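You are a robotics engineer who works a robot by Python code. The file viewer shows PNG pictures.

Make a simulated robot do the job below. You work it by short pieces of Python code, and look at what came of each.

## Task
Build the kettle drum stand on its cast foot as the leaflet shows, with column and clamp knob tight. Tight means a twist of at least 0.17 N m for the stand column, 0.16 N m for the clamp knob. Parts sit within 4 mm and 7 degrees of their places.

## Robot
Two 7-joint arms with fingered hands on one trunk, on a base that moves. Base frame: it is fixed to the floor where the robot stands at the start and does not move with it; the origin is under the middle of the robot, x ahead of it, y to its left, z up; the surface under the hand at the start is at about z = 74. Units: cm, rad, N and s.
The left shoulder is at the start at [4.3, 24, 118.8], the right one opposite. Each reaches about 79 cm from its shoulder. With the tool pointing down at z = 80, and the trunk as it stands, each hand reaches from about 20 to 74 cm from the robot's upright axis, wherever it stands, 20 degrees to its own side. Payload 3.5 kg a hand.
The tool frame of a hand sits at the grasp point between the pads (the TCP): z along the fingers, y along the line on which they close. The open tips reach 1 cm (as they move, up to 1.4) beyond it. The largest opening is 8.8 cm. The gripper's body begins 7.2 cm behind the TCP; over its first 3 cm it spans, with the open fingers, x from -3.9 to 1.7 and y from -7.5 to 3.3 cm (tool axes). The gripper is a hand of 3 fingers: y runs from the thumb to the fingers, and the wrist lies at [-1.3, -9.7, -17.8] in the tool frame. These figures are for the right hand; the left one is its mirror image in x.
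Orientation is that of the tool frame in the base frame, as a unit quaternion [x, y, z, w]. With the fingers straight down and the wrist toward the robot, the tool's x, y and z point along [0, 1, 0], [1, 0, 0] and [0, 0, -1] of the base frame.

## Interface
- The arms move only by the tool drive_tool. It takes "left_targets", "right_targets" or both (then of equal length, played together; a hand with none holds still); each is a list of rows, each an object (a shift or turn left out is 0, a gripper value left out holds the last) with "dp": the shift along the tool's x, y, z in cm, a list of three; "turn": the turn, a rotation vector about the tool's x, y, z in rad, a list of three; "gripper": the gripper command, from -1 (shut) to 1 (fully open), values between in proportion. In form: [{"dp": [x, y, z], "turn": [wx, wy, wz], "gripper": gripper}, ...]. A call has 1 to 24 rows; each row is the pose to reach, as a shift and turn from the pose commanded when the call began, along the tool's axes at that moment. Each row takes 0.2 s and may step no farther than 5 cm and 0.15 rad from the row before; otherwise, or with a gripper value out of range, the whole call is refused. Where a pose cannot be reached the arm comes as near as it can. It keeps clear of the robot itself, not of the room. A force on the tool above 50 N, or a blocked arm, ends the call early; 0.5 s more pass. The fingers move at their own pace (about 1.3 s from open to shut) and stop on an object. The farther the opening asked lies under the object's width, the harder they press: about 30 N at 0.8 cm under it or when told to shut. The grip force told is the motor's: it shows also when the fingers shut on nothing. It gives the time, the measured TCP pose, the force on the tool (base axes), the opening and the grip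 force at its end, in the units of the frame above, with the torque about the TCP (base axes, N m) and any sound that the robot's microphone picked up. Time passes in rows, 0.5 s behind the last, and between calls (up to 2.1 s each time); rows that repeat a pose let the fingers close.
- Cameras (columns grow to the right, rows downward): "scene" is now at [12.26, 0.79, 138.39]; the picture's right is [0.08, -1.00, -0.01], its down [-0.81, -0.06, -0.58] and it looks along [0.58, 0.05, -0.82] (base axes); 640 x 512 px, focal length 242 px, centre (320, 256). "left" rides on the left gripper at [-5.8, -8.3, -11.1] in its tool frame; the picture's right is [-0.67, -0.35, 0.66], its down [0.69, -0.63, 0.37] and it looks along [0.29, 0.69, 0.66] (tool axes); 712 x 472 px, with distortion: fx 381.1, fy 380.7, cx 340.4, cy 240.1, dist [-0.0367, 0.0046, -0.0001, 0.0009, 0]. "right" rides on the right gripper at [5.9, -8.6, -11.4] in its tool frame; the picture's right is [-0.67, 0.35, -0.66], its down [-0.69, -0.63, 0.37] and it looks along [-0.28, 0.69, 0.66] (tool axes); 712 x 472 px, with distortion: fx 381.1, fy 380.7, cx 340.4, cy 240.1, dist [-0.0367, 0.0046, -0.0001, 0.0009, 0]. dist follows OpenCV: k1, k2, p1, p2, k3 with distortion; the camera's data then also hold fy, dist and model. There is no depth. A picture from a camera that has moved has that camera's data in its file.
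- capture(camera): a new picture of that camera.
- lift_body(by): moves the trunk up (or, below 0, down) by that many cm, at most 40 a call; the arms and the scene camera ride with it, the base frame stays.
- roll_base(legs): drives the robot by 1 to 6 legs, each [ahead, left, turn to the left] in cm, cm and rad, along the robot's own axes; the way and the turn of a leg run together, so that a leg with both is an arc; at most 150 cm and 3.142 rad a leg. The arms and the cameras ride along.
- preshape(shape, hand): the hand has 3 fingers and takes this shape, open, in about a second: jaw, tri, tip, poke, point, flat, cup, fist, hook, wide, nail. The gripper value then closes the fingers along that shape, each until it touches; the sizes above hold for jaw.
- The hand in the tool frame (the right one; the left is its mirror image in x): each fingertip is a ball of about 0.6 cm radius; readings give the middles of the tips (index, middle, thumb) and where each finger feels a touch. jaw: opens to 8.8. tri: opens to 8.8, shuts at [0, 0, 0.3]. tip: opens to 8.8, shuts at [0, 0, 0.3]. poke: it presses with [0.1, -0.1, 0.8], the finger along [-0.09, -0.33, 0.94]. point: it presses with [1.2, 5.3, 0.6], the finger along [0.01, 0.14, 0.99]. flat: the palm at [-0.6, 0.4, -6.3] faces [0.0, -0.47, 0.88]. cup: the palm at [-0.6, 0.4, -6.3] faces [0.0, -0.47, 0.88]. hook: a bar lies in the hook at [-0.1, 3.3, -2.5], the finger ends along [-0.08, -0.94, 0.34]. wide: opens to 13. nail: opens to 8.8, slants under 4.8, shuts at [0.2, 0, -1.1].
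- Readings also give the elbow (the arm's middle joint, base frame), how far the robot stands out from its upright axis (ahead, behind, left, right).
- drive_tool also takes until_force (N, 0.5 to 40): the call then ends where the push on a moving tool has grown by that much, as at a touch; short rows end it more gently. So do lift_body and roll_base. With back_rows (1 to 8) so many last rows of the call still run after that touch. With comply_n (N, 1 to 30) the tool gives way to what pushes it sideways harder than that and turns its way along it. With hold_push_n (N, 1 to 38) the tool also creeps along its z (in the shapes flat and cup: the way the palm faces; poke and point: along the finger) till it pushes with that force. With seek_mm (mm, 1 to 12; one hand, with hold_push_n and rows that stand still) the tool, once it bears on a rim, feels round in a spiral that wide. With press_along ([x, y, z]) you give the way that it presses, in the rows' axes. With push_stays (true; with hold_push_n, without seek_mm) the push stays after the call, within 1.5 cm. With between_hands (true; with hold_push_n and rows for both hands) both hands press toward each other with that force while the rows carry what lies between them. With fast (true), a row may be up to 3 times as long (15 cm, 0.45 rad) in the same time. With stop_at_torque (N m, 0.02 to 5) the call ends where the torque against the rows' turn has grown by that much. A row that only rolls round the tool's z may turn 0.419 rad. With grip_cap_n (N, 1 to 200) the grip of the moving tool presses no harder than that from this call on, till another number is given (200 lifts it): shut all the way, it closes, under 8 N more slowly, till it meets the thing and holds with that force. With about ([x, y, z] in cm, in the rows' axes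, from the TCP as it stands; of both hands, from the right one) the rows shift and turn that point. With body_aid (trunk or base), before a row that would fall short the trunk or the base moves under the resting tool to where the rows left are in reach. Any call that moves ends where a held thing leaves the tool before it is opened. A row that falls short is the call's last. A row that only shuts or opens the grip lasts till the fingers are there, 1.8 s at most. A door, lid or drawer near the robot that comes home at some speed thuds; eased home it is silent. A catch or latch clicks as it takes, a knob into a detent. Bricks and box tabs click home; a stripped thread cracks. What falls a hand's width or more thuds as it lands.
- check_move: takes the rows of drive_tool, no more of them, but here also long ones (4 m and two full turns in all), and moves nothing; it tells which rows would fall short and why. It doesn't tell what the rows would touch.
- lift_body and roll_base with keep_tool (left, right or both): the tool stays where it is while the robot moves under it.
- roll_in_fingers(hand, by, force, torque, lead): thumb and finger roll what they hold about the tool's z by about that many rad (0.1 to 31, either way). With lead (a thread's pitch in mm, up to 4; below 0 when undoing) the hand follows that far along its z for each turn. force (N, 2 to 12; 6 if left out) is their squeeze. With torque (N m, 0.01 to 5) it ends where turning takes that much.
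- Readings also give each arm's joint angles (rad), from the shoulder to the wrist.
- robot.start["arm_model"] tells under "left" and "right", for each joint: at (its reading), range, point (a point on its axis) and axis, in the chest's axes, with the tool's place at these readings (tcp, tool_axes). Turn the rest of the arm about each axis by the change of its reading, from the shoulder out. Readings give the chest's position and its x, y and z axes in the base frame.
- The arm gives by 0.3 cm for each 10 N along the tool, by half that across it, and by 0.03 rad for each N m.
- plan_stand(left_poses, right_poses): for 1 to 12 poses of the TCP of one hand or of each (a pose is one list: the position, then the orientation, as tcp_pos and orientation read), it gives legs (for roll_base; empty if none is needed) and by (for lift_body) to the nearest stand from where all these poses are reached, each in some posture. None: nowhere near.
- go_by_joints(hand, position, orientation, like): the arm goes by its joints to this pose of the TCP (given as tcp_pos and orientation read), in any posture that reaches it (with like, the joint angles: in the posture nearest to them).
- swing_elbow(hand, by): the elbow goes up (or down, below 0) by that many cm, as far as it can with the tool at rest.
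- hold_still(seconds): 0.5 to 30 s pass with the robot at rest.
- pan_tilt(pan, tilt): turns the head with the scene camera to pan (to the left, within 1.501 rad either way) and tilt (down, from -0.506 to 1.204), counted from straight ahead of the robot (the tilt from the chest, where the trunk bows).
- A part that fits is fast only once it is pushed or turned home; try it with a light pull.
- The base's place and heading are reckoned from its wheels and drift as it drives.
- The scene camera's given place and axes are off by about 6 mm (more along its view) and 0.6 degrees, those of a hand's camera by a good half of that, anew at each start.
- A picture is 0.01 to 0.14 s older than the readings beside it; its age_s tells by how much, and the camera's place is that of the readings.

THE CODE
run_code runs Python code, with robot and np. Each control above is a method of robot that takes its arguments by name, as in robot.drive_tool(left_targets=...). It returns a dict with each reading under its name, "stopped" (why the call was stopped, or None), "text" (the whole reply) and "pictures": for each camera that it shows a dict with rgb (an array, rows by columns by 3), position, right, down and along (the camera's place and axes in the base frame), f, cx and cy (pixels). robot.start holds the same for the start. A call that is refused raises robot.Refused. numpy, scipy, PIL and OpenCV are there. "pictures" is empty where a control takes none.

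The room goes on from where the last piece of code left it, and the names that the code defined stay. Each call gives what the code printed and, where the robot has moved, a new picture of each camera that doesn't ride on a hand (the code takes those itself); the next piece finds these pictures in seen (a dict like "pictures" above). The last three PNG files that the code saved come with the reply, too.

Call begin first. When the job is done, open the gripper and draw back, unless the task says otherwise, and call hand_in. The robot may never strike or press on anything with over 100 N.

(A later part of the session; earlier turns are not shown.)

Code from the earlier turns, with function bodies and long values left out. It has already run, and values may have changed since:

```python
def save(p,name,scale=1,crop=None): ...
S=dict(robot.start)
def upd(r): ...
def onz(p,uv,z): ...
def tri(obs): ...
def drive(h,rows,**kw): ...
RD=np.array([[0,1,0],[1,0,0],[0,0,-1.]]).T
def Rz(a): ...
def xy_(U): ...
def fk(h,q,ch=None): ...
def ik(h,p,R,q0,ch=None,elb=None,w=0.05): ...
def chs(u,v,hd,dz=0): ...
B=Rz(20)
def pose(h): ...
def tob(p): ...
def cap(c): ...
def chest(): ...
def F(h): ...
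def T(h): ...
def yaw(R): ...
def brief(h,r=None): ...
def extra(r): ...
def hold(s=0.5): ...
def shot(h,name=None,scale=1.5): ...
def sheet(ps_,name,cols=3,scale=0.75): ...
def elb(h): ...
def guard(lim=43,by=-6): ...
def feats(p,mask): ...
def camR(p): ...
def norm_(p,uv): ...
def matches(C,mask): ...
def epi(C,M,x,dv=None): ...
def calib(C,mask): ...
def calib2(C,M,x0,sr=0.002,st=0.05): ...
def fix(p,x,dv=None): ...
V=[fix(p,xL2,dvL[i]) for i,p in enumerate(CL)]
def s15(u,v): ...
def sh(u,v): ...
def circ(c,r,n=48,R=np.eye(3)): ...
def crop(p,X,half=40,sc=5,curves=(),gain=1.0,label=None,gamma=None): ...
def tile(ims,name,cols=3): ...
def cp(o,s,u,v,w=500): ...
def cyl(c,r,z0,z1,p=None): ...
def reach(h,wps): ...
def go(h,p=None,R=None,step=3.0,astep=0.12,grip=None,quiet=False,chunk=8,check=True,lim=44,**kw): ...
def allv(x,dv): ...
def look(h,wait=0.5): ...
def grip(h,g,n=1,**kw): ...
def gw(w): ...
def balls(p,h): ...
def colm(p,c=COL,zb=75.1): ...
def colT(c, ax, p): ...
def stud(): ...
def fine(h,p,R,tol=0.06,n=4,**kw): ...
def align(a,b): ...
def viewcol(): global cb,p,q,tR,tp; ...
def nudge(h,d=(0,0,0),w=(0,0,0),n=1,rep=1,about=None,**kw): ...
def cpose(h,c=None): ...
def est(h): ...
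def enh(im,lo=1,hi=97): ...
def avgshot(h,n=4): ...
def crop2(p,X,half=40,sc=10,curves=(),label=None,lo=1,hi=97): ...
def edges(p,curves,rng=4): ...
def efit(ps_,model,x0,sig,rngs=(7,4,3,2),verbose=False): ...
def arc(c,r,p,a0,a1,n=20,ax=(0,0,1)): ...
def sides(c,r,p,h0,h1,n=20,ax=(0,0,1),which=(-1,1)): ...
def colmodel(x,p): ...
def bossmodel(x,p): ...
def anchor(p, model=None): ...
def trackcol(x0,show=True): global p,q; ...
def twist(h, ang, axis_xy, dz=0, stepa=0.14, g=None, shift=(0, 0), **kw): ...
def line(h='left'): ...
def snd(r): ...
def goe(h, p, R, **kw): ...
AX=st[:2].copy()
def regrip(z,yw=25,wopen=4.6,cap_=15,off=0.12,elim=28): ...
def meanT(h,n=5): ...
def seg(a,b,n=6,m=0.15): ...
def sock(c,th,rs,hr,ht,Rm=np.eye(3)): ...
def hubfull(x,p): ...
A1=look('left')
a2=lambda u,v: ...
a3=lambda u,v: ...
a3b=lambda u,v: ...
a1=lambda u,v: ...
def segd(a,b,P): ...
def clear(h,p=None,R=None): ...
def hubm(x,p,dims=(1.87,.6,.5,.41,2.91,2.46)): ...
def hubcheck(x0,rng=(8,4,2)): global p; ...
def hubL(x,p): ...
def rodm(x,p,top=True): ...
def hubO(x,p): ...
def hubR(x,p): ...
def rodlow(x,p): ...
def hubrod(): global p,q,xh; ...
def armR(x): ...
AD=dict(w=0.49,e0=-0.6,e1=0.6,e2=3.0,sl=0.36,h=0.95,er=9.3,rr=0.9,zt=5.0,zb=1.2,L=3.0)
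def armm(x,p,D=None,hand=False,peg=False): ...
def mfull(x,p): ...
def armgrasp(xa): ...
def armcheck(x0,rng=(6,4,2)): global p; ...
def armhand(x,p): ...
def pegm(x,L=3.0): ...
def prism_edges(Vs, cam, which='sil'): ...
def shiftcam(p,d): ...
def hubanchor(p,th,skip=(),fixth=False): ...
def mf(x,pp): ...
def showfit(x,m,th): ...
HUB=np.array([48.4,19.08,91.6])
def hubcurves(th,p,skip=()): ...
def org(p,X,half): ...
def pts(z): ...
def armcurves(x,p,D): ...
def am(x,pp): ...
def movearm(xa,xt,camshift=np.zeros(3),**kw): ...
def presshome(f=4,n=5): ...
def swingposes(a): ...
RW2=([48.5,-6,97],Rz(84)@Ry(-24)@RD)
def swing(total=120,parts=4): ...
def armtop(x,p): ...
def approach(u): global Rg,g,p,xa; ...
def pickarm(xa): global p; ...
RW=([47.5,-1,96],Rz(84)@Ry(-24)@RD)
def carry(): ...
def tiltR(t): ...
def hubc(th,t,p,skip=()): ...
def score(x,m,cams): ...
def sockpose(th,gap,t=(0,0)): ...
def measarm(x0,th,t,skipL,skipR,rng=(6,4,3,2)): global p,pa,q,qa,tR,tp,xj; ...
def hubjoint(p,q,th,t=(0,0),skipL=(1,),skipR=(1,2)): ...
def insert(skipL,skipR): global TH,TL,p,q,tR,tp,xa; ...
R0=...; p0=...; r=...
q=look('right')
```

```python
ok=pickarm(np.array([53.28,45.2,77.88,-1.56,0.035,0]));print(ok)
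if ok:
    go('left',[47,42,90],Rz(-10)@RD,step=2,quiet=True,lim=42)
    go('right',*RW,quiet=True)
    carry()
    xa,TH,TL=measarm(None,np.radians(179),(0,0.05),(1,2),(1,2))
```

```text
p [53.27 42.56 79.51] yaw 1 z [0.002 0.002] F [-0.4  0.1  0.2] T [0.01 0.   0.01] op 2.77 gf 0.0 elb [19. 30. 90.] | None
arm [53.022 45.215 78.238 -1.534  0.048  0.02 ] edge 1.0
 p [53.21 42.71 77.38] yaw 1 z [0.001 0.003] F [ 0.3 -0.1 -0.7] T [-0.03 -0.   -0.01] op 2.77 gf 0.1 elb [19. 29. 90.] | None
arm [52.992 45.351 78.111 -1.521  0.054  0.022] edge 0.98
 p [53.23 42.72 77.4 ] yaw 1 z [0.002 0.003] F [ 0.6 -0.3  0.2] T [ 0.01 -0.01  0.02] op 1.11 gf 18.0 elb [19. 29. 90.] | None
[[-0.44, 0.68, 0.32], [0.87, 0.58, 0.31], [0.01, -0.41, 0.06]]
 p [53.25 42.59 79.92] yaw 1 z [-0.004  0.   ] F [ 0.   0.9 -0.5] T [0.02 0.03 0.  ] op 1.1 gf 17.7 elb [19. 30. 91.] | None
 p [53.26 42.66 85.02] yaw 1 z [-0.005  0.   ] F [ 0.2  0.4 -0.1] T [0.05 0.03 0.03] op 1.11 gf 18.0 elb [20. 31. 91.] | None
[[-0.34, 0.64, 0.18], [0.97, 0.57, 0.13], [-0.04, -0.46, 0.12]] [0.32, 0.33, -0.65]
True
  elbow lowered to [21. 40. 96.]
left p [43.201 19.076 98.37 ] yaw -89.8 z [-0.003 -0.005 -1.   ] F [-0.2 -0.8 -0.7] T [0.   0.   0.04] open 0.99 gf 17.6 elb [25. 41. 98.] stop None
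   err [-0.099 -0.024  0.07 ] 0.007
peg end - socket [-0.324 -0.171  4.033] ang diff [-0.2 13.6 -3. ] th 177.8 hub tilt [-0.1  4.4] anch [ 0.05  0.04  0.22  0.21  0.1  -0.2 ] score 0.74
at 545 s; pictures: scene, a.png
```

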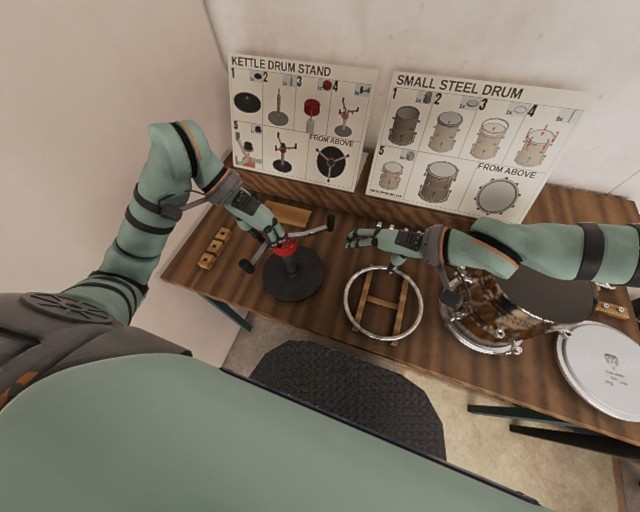

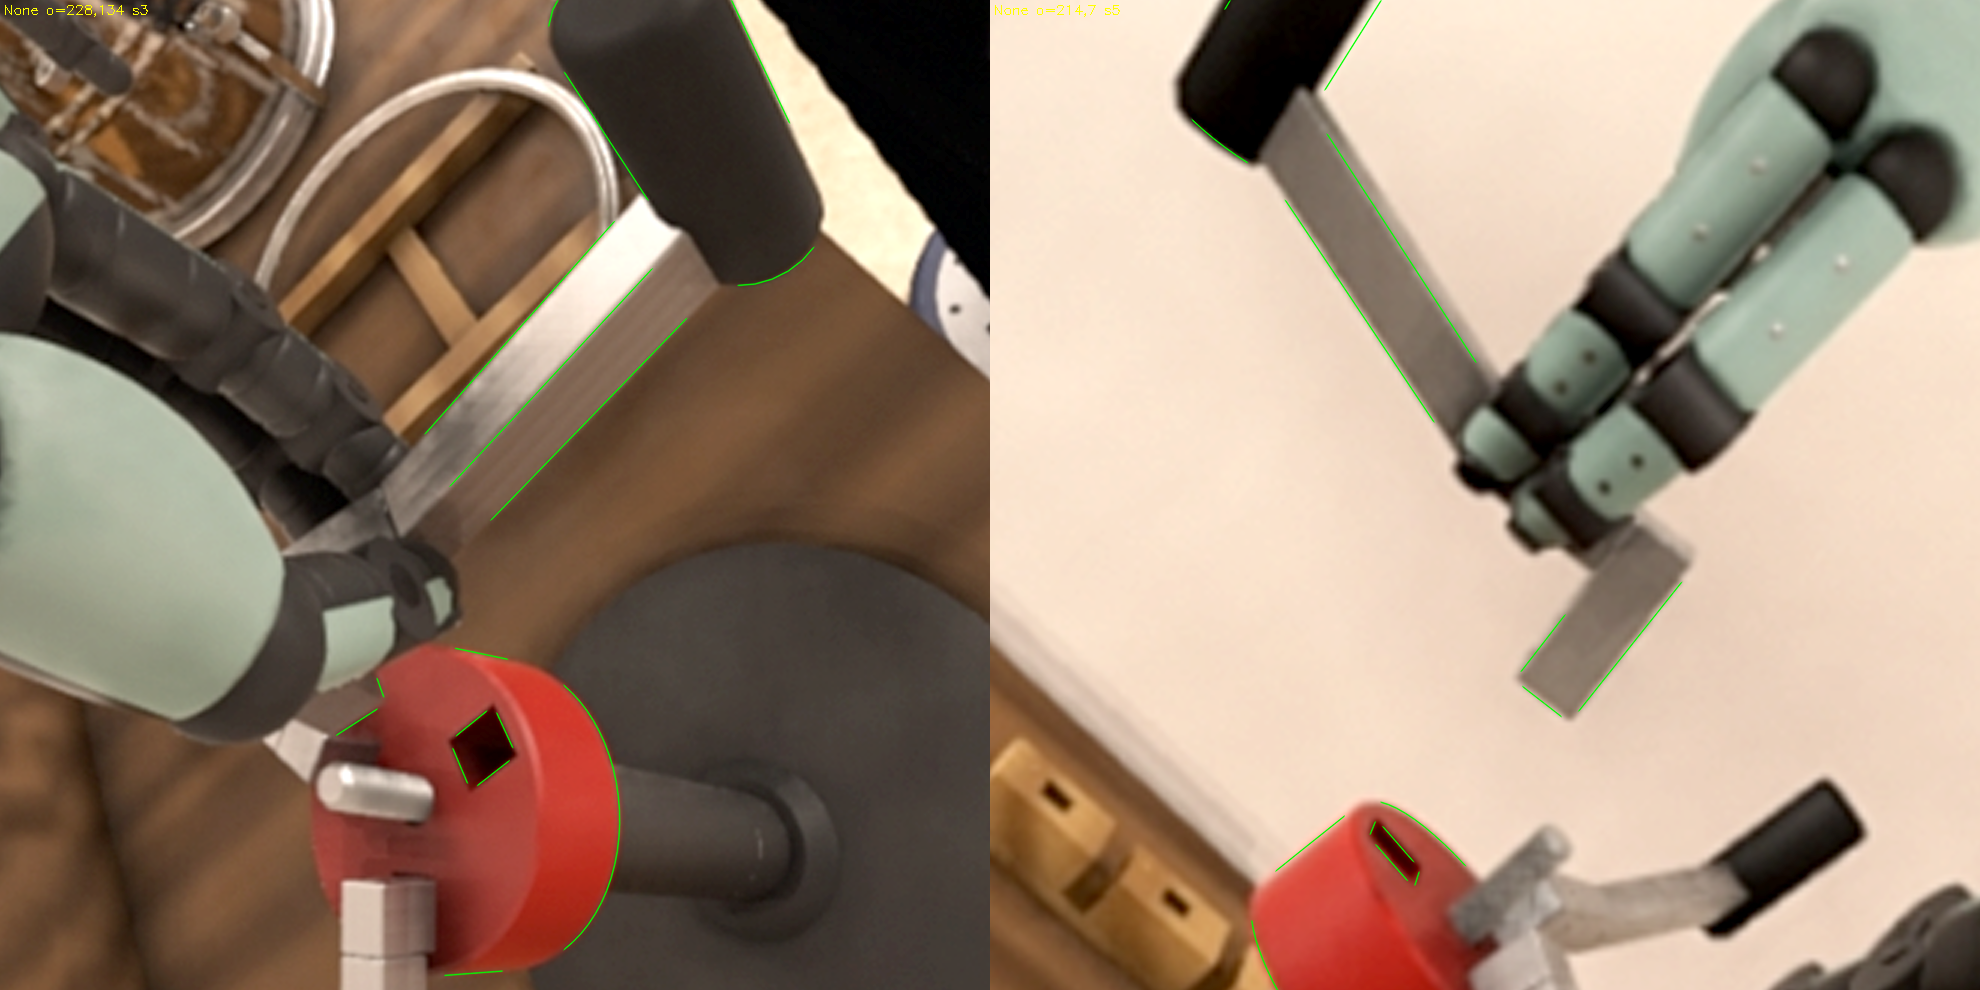

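```python
TL0=TL.copy()
xt=sockpose(TH,1.1,TL*0.8);xt[:3]+=sockpose(TH,1.1-AD['L'],TL)[:3]-(xt[:3]+armR(xt)@[0,0,-AD['L']]);r=movearm(xa,xt,until_force=3);line()
xa,TH,TL=measarm(xt,TH,TL,(1,2),(1,2))
```

```text
p [44.19 19.15 95.9 ] yaw -90 z [-0.221 -0.047] F [-0.3 -0.2 -0.4] T [-0.01 -0.03 -0.02] op 1.04 gf 17.8 elb [26. 41. 99.] | None
peg end - socket [0.233 0.017 1.106] ang diff [ 2.6  3.1 -0. ] th 177.4 hub tilt [-0.2  4.2] anch [ 0.02  0.    0.24  0.26  0.1  -0.2 ] score 0.70
at 547 s; pictures: scene, a.png
```

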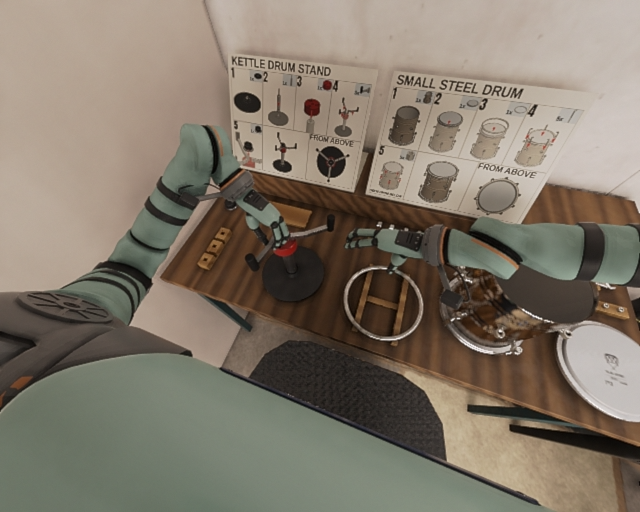

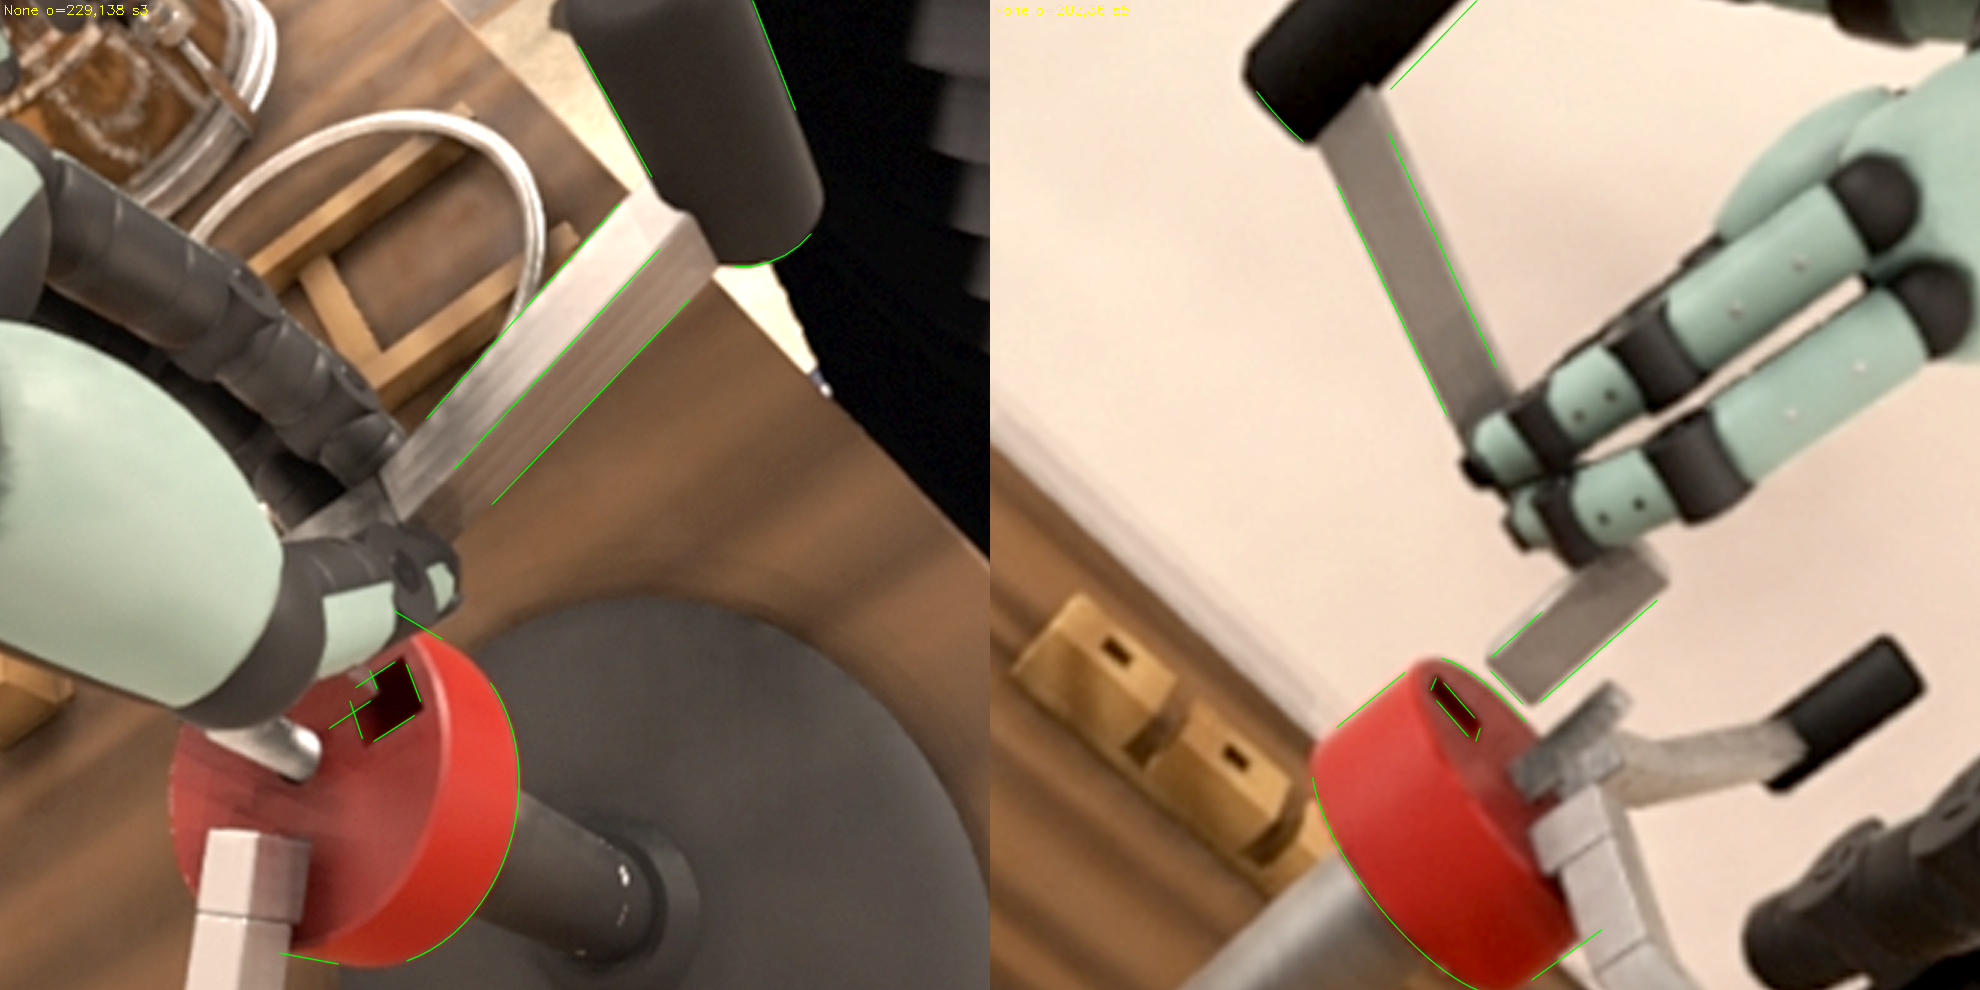

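```python
xt=sockpose(TH,0.5,TL);xt[0]+=0.04;xt[3]+=np.radians(0.8);r=movearm(xa,xt,until_force=3);line()
hold(0.5);p=avgshot('left',2);q=avgshot('right',2);tp,tR=est('left')
tile([crop2(p,HUB+[-1.9,0,0.5],60,8,hi=99),crop2(q,HUB+[-1.9,0,0.5],40,12,hi=99)],'a.png',2)
```

```text
p [44.25 19.33 95.41] yaw -91 z [-0.271 -0.04 ] F [0.2 0.3 0.1] T [-0.01 -0.04  0.  ] op 0.96 gf 17.6 elb [27. 41. 99.] | None
at 548 s; pictures: scene, a.png
```

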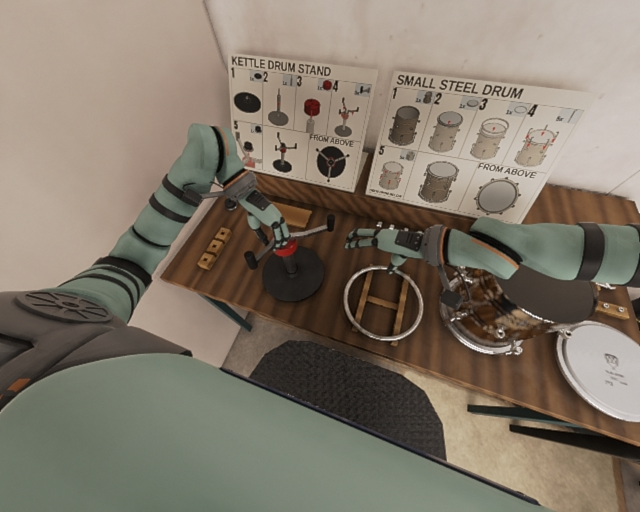

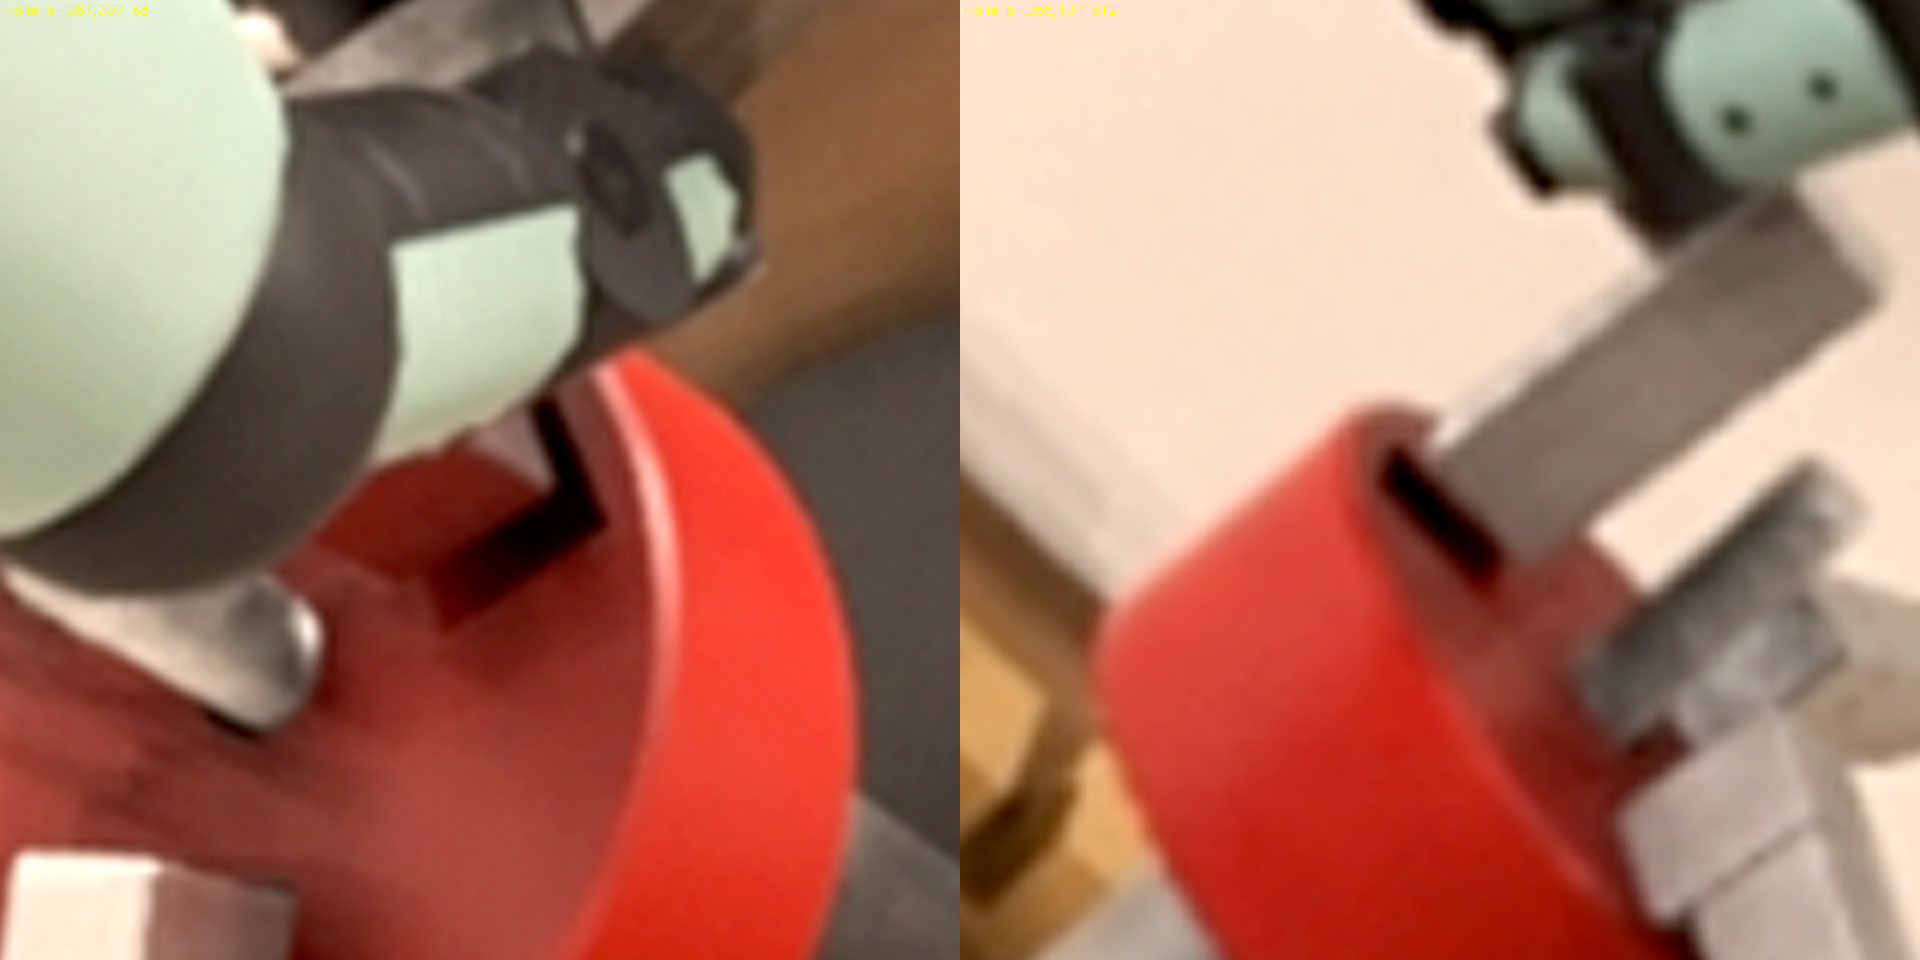

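```python
nudge('left',(-0.05,0,0))
z0=est('left')[0][2];ax=tiltR(TL)[:,2]
for i in range(4):
    rem=2.85-(z0-est('left')[0][2])
    if rem<0.3: break
    f=B@hold(0.5)['left_mean force']
    r=nudge('left',np.r_[np.clip(f[:2]*0.03,-.06,.06),0]-rem*(0.6*ax+0.4*np.array([0,0,1])),n=int(rem/0.17)+1,until_force=4);line();print('down',z0-est('left')[0][2])
    if r['stopped'] and z0-est('left')[0][2]<0.75: break
p=look('left');q=look('right',0);tp,tR=est('left')
tile([crop2(p,tp+[-1.5,0,-1],165,3,hi=99),crop2(q,tp+[0,0,-1],99,5,hi=99)],'a.png',2)
```

```text
p [44.07 19.3  94.45] yaw -91 z [-0.267 -0.041] F [-2.2 -0.6  1.1] T [ 0.   -0.03  0.04] op 0.96 gf 17.9 elb [26. 40. 99.] | stopped in row 9 (left hand): the force on the tool changed by as much as was asked; the commanded pose now lies on the row's line, as far along as the tool got
down 0.9671778127993065
 p [43.99 19.32 93.8 ] yaw -91 z [-0.268 -0.04 ] F [-0.3  0.4 -0.2] T [ 0.01 -0.02  0.01] op 0.89 gf 17.9 elb [26. 40. 99.] | stopped in row 6 (left hand): the force on the tool changed by as much as was asked; the commanded pose now lies on the row's line, as far along as the tool got
down 1.6220311182551796
 p [44.11 19.27 92.53] yaw -91 z [-0.268 -0.04 ] F [-0.7  0.5  0.1] T [0.01 0.   0.04] op 1.01 gf 18.3 elb [26. 40. 98.] | None
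down 2.887158445906991
at 556 s; pictures: scene, a.png
```

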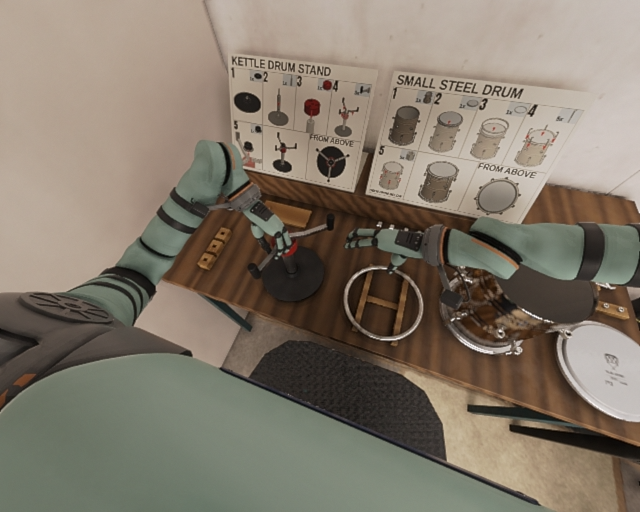

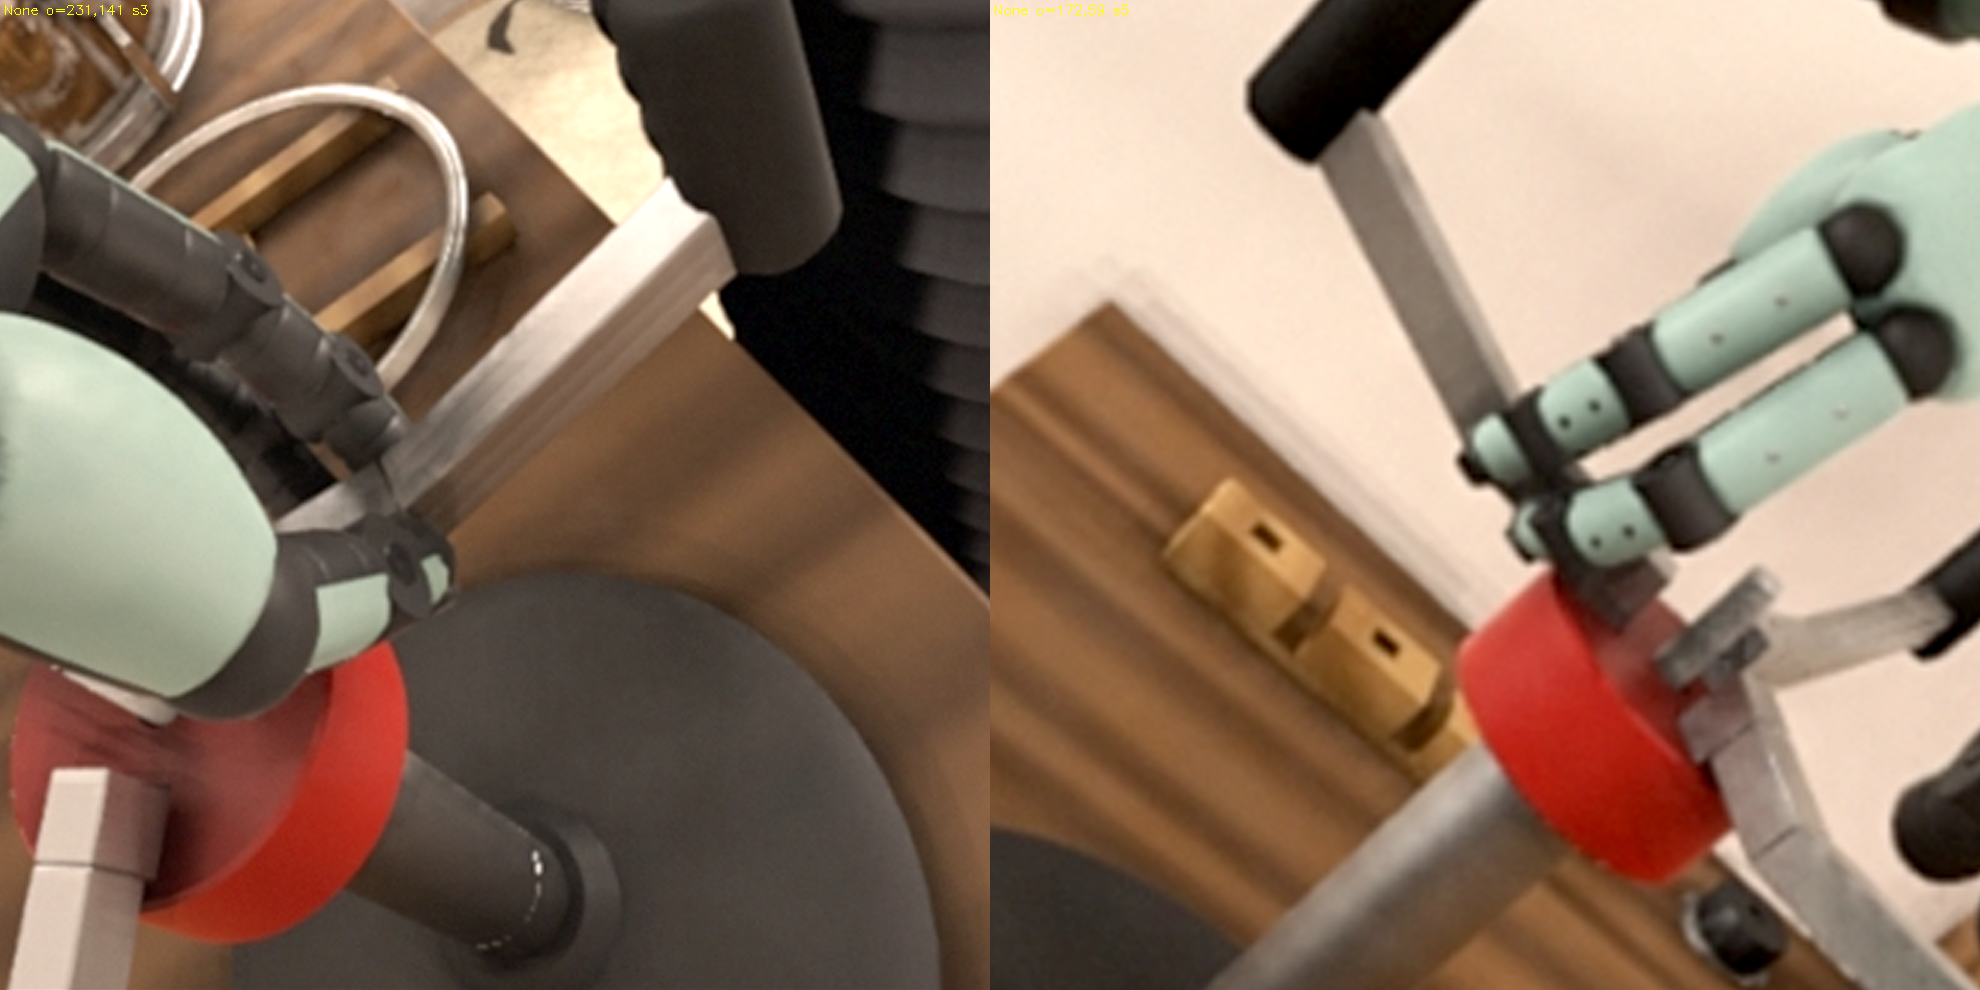

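```python
presshome(4);nudge('left',(0,0,0.1))
r=drive('left',[{'gripper':gw(w)} for w in(1.4,2.0,2.6,3.0,3.0)]);line()
p0,R0=est('left')
go('left',p0+[0,0,4.5],R0,step=1,until_force=4)
go('left',[47,19,102],Rz(-75)@RD,step=1.5,until_force=4)
upd(robot.preshape(shape='tri',hand='left'))
p=look('left');q=look('right',0)
save(p,'a.png',1.6);tile([crop2(q,HUB+[0,0,1],110,5,hi=99)],'c.png',1)
```

```text
p [44.01 19.24 92.49] yaw -91 z [-0.268 -0.041] F [-1.6 -0.3  3.4] T [-0.01 -0.04  0.02] op 0.99 gf 17.9 elb [26. 40. 98.] | None
   | left joints allow a turn about the tool's z of: [0.698, -2.269]
  sank 0.08
 p [44.04 19.35 92.43] yaw -91 z [-0.268 -0.039] F [-0.2 -0.7 -0.5] T [0.03 0.01 0.03] op 3.02 gf 0.1 elb [26. 40. 98.] | None
left p [44.016 19.234 96.85 ] yaw -91.3 z [-0.27  -0.04  -0.962] F [-0.6  1.2 -0.1] T [-0.025 -0.02   0.01 ] open 3.02 gf 0.1 elb [ 27.  42. 101.] stop None
   err [-0.02  -0.113 -0.083] 0.003
left p [ 47.015  19.123 102.05 ] yaw -74.8 z [-0.003  0.001 -1.   ] F [-0.2 -0.4 -0.8] T [-0.003  0.009  0.03 ] open 3.02 gf 0.0 elb [ 28.  42. 101.] stop None
   err [0.015 0.123 0.05 ] 0.004
at 567 s; pictures: scene, a.png, c.png
```

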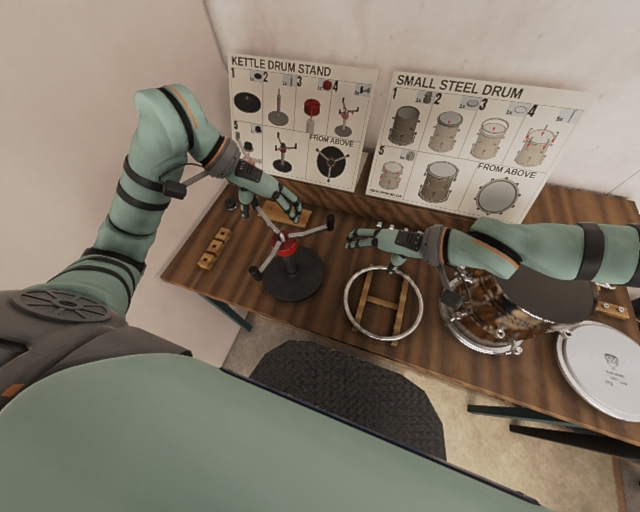

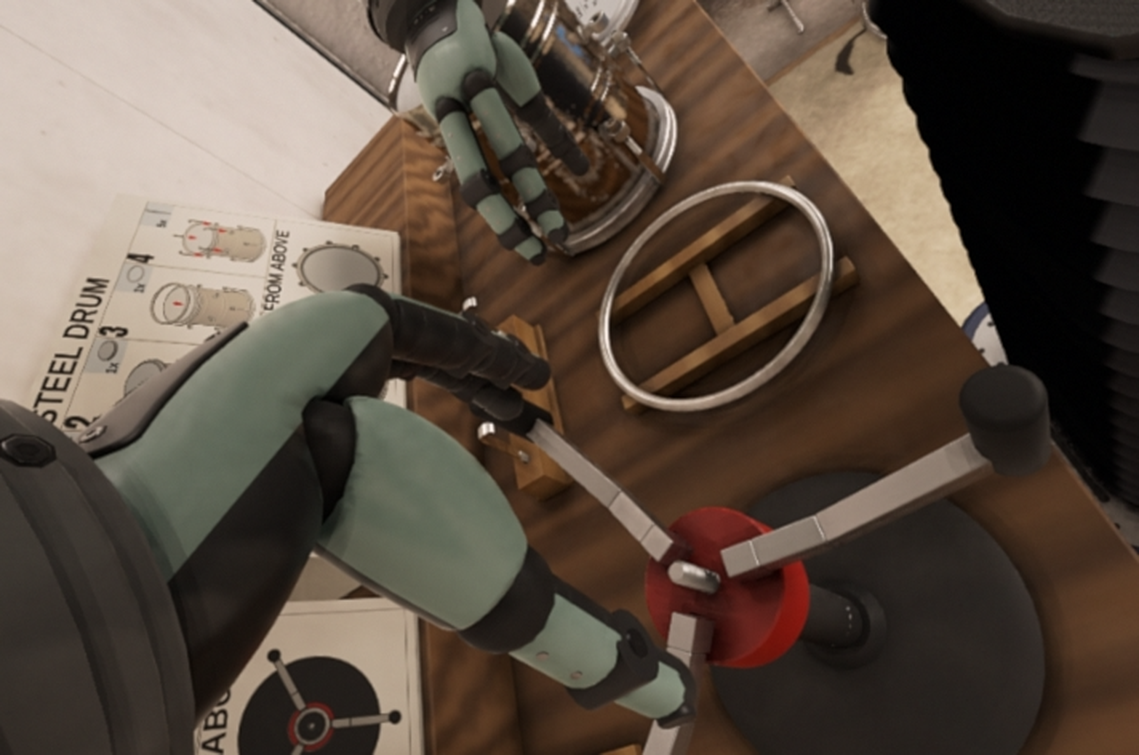

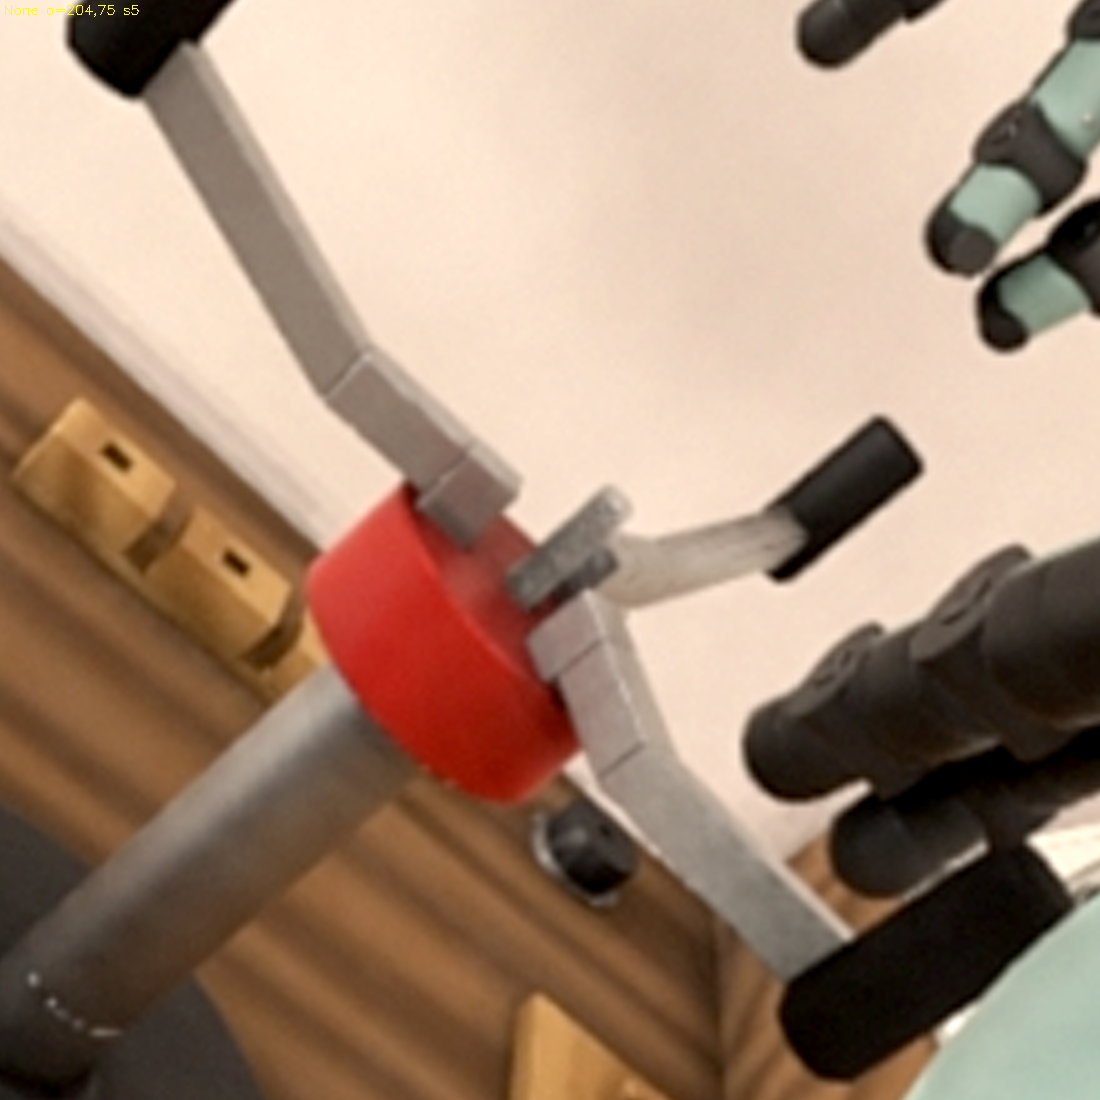

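```python
OBS=np.array([[*AX,z] for z in np.linspace(78,94.3,9)]+[[HUB[0]+r*np.cos(np.radians(a)),HUB[1]+r*np.sin(np.radians(a)),z] for a in(178,58,-62) for r,z in((4.9,92.8),(8,93.8),(10.9,94),(10.9,96),(10.9,97.4))])
grip('left',gw(5.4))
go('left',[52,34,102],Rz(-30)@RD,step=2,quiet=True,lim=42)
go('left',[58,42,97],Rz(0)@RD,step=2,quiet=True,lim=42)
RK=Rz(30)@RD
for P in([63,47,88],[66.6,50.8,81],[66.6,50.8,75.6]): print(clear('left',P,RK))
print(reach('left',[([63,47,88],RK),([66.6,50.8,81],RK),([66.6,50.8,75.6],RK)]))
go('left',[63,47,88],RK,step=2,until_force=5,lim=42);K1=look('left')
save(K1,'a.png',1.5)
```

```text
elbow lowered to [28. 36. 96.]
{'fore': np.float64(14.7), 'hand': np.float64(16.9), 'cam': np.float64(10.6), 'elb': array([30., 32., 95.]), 'q': array([ 0.48,  0.39,  0.52,  1.55,  0.63, -1.71,  0.62])}
{'fore': np.float64(15.3), 'hand': np.float64(19.1), 'cam': np.float64(15.6), 'elb': array([32., 34., 97.]), 'q': array([ 0.55,  0.49,  0.46,  1.11,  0.53, -1.28,  0.45])}
{'fore': np.float64(15.2), 'hand': np.float64(19.1), 'cam': np.float64(17.1), 'elb': array([32., 34., 97.]), 'q': array([ 0.56,  0.49,  0.41,  0.91,  0.47, -1.05,  0.38])}
(True, 'every row is in reach')
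left p [63.079 46.796 88.11 ] yaw 29.7 z [-0.001 -0.004 -1.   ] F [-0.8  0.5 -0.2] T [0.006 0.013 0.   ] open 5.47 gf 0.1 elb [31. 31. 94.] stop None
   err [ 0.079 -0.204  0.11 ] 0.007
at 581 s; pictures: scene, a.png
```

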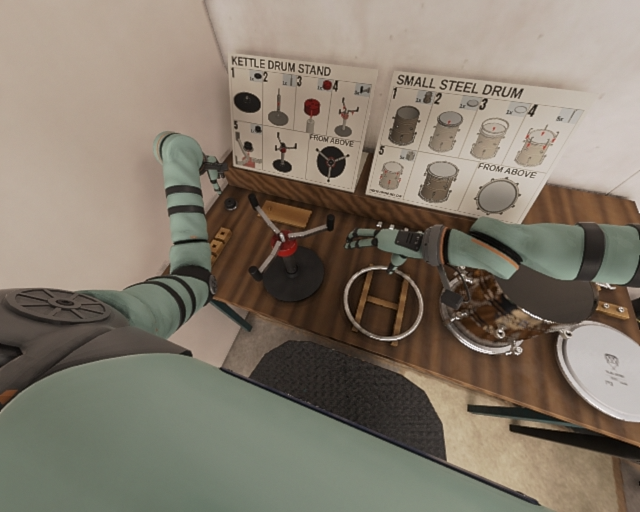

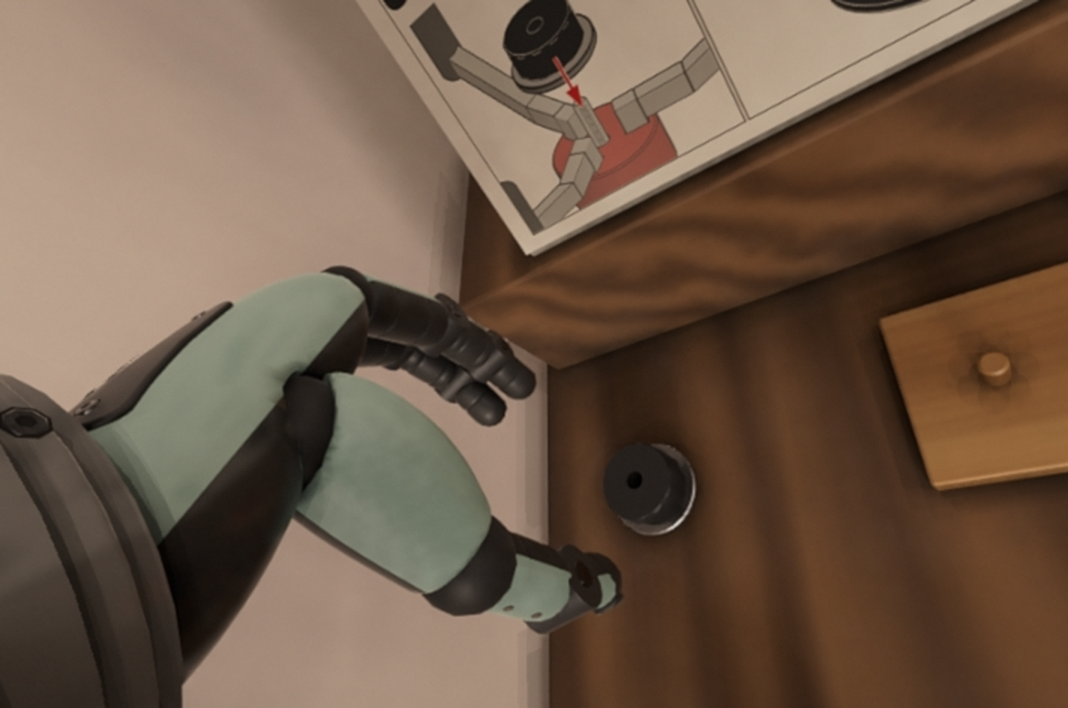

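```python
k0,res=tri([(K1,s15(633,480)),(A1,cp((331,278),9,286,335,630)),(V[12],cp((338,316),9,952,313,630)),(V[7],cp((300,413),9,1538,300,630))]);print(k0,res)
print('bench left edge',onz(K1,s15(549,400),74),onz(K1,s15(549,690),74))
def knobfull(x,p):
    c=np.array(x[:3]);rh,rk,rf,H=x[3:7]
    return [circ(c,rh,16),arc(c-[0,0,0.05],rk-0.03,p,110,250,16),arc(c-[0,0,H],rf,p,-70,70,24)]+sides(c,rk,p,-1.2,-0.3,5)
xk=efit([K1,A1,V[12]],knobfull,[*k0,0.4,1.75,2.2,k0[2]-74.05],[.2,.2,.2,.05,.2,.2,.2],(5,3,2),True);print(xk)
tile([crop2(c,k0-[0,0,1],45,7,knobfull(xk,c),hi=99) for c in(K1,A1,V[12])],'a.png')
```

```text
[66.133 50.535 76.051] [0.05, 0.13, 0.07, 0.1]
bench left edge [72.825 57.261 74.   ] [56.92  57.195 74.   ]
  fit med 0.24
[66.128 50.513 76.086  0.385  1.876  2.283  1.778]
at 581 s; pictures: a.png
```

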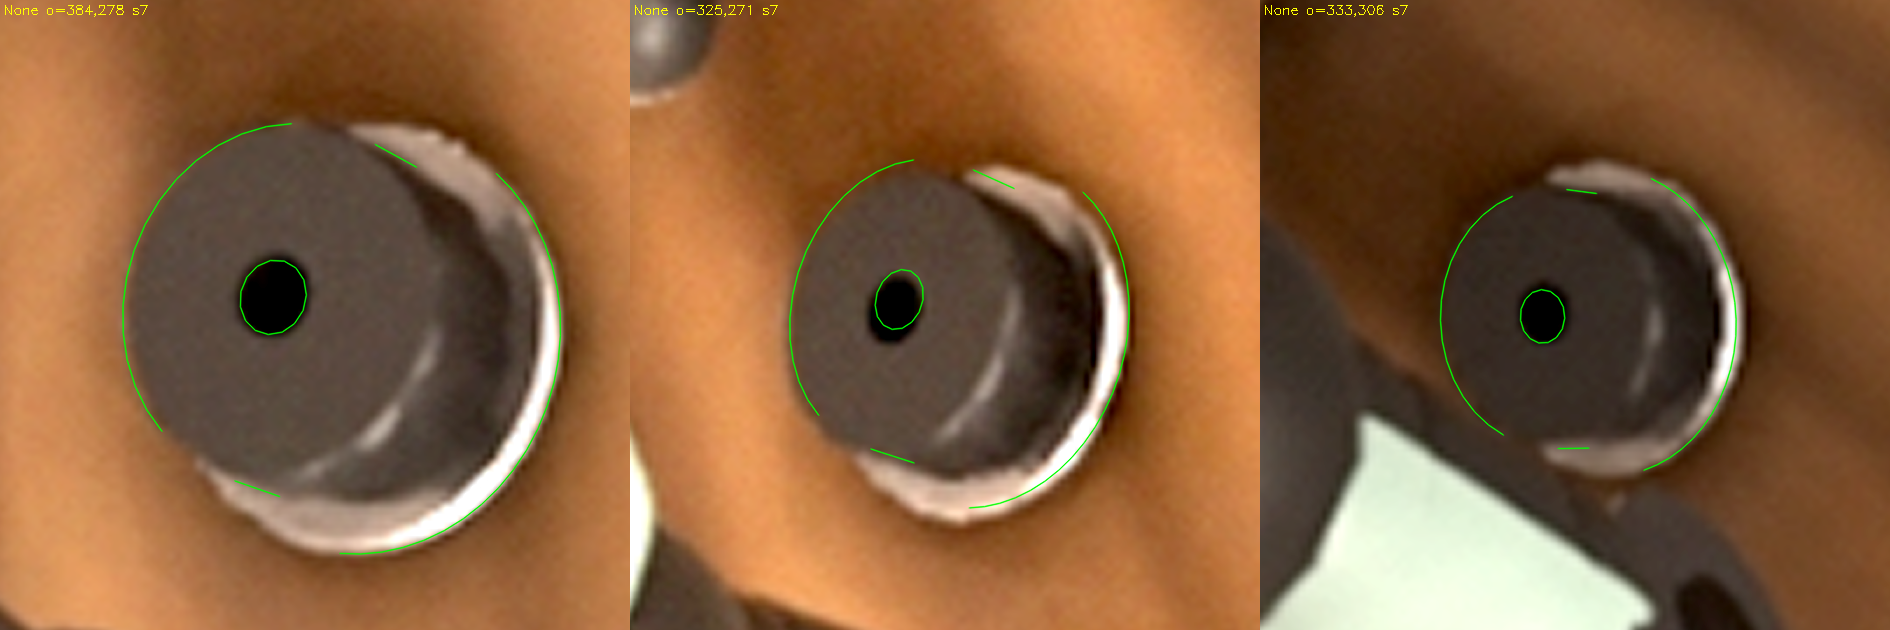

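```python
KD_=dict(rh=0.4,rk=1.82,rf=2.3,H=1.95)
def knobm(x,p,hand=False):
    Rm=tiltR(x[3:5]);ax=Rm[:,2];c=np.array(x[:3])
    cs=[circ(c,KD_['rh'],16,Rm),arc(c-KD_['H']*ax,KD_['rf'],p,-25 if hand else -70,75,24,ax)]
    if not hand: cs+=[arc(c-0.05*ax,KD_['rk']-0.03,p,110,250,16,ax)]
    return cs
def knobcheck(x0,hand=False,sig=(.4,.4,.05,.001,.001),rng=(8,4,2)):
    global p
    p=look('left');m=lambda x,pp:knobm(x,pp,hand);x=efit([p],m,x0,sig,rng);print('knob',x,'score %.2f'%score(x,m,[p]),'tcp',est('left')[0].round(2));return x
go('left',[66.1,50.5,81],RK,step=1.5,until_force=4,lim=42)
xk=knobcheck([66.13,50.52,76.08,0,0])
if not S['stopped'] and np.linalg.norm(xk[:2]-[66.13,50.52])<0.4:
    r=goe('left',[*xk[:2],77.6],RK,step=0.8,until_force=3);line()
    xk=knobcheck(xk)
tile([crop2(p,xk[:3],150,3,knobm(xk,p)+balls(p,'left'),hi=99)],'a.png',1)
```

```text
left p [66.07  50.684 80.82 ] yaw 30.1 z [-0.001  0.003 -1.   ] F [-0.2  1.   0.1] T [ 0.016 -0.015  0.01 ] open 5.47 gf 0.2 elb [31. 33. 96.] stop None
   err [-0.03   0.184 -0.18 ] 0.004
knob [66.269 50.796 75.771  0.    -0.   ] score 0.83 tcp [66.06 50.71 80.75]
 p [66.32 50.66 77.65] yaw 30 z [ 0.002 -0.005] F [ 0.1 -0.4 -0.2] T [ 0.   -0.01  0.03] op 5.47 gf 0.1 elb [32. 33. 96.] | None
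knob [66.206 50.798 75.703  0.    -0.   ] score 0.79 tcp [66.32 50.64 77.65]
at 588 s; pictures: scene, a.png
```

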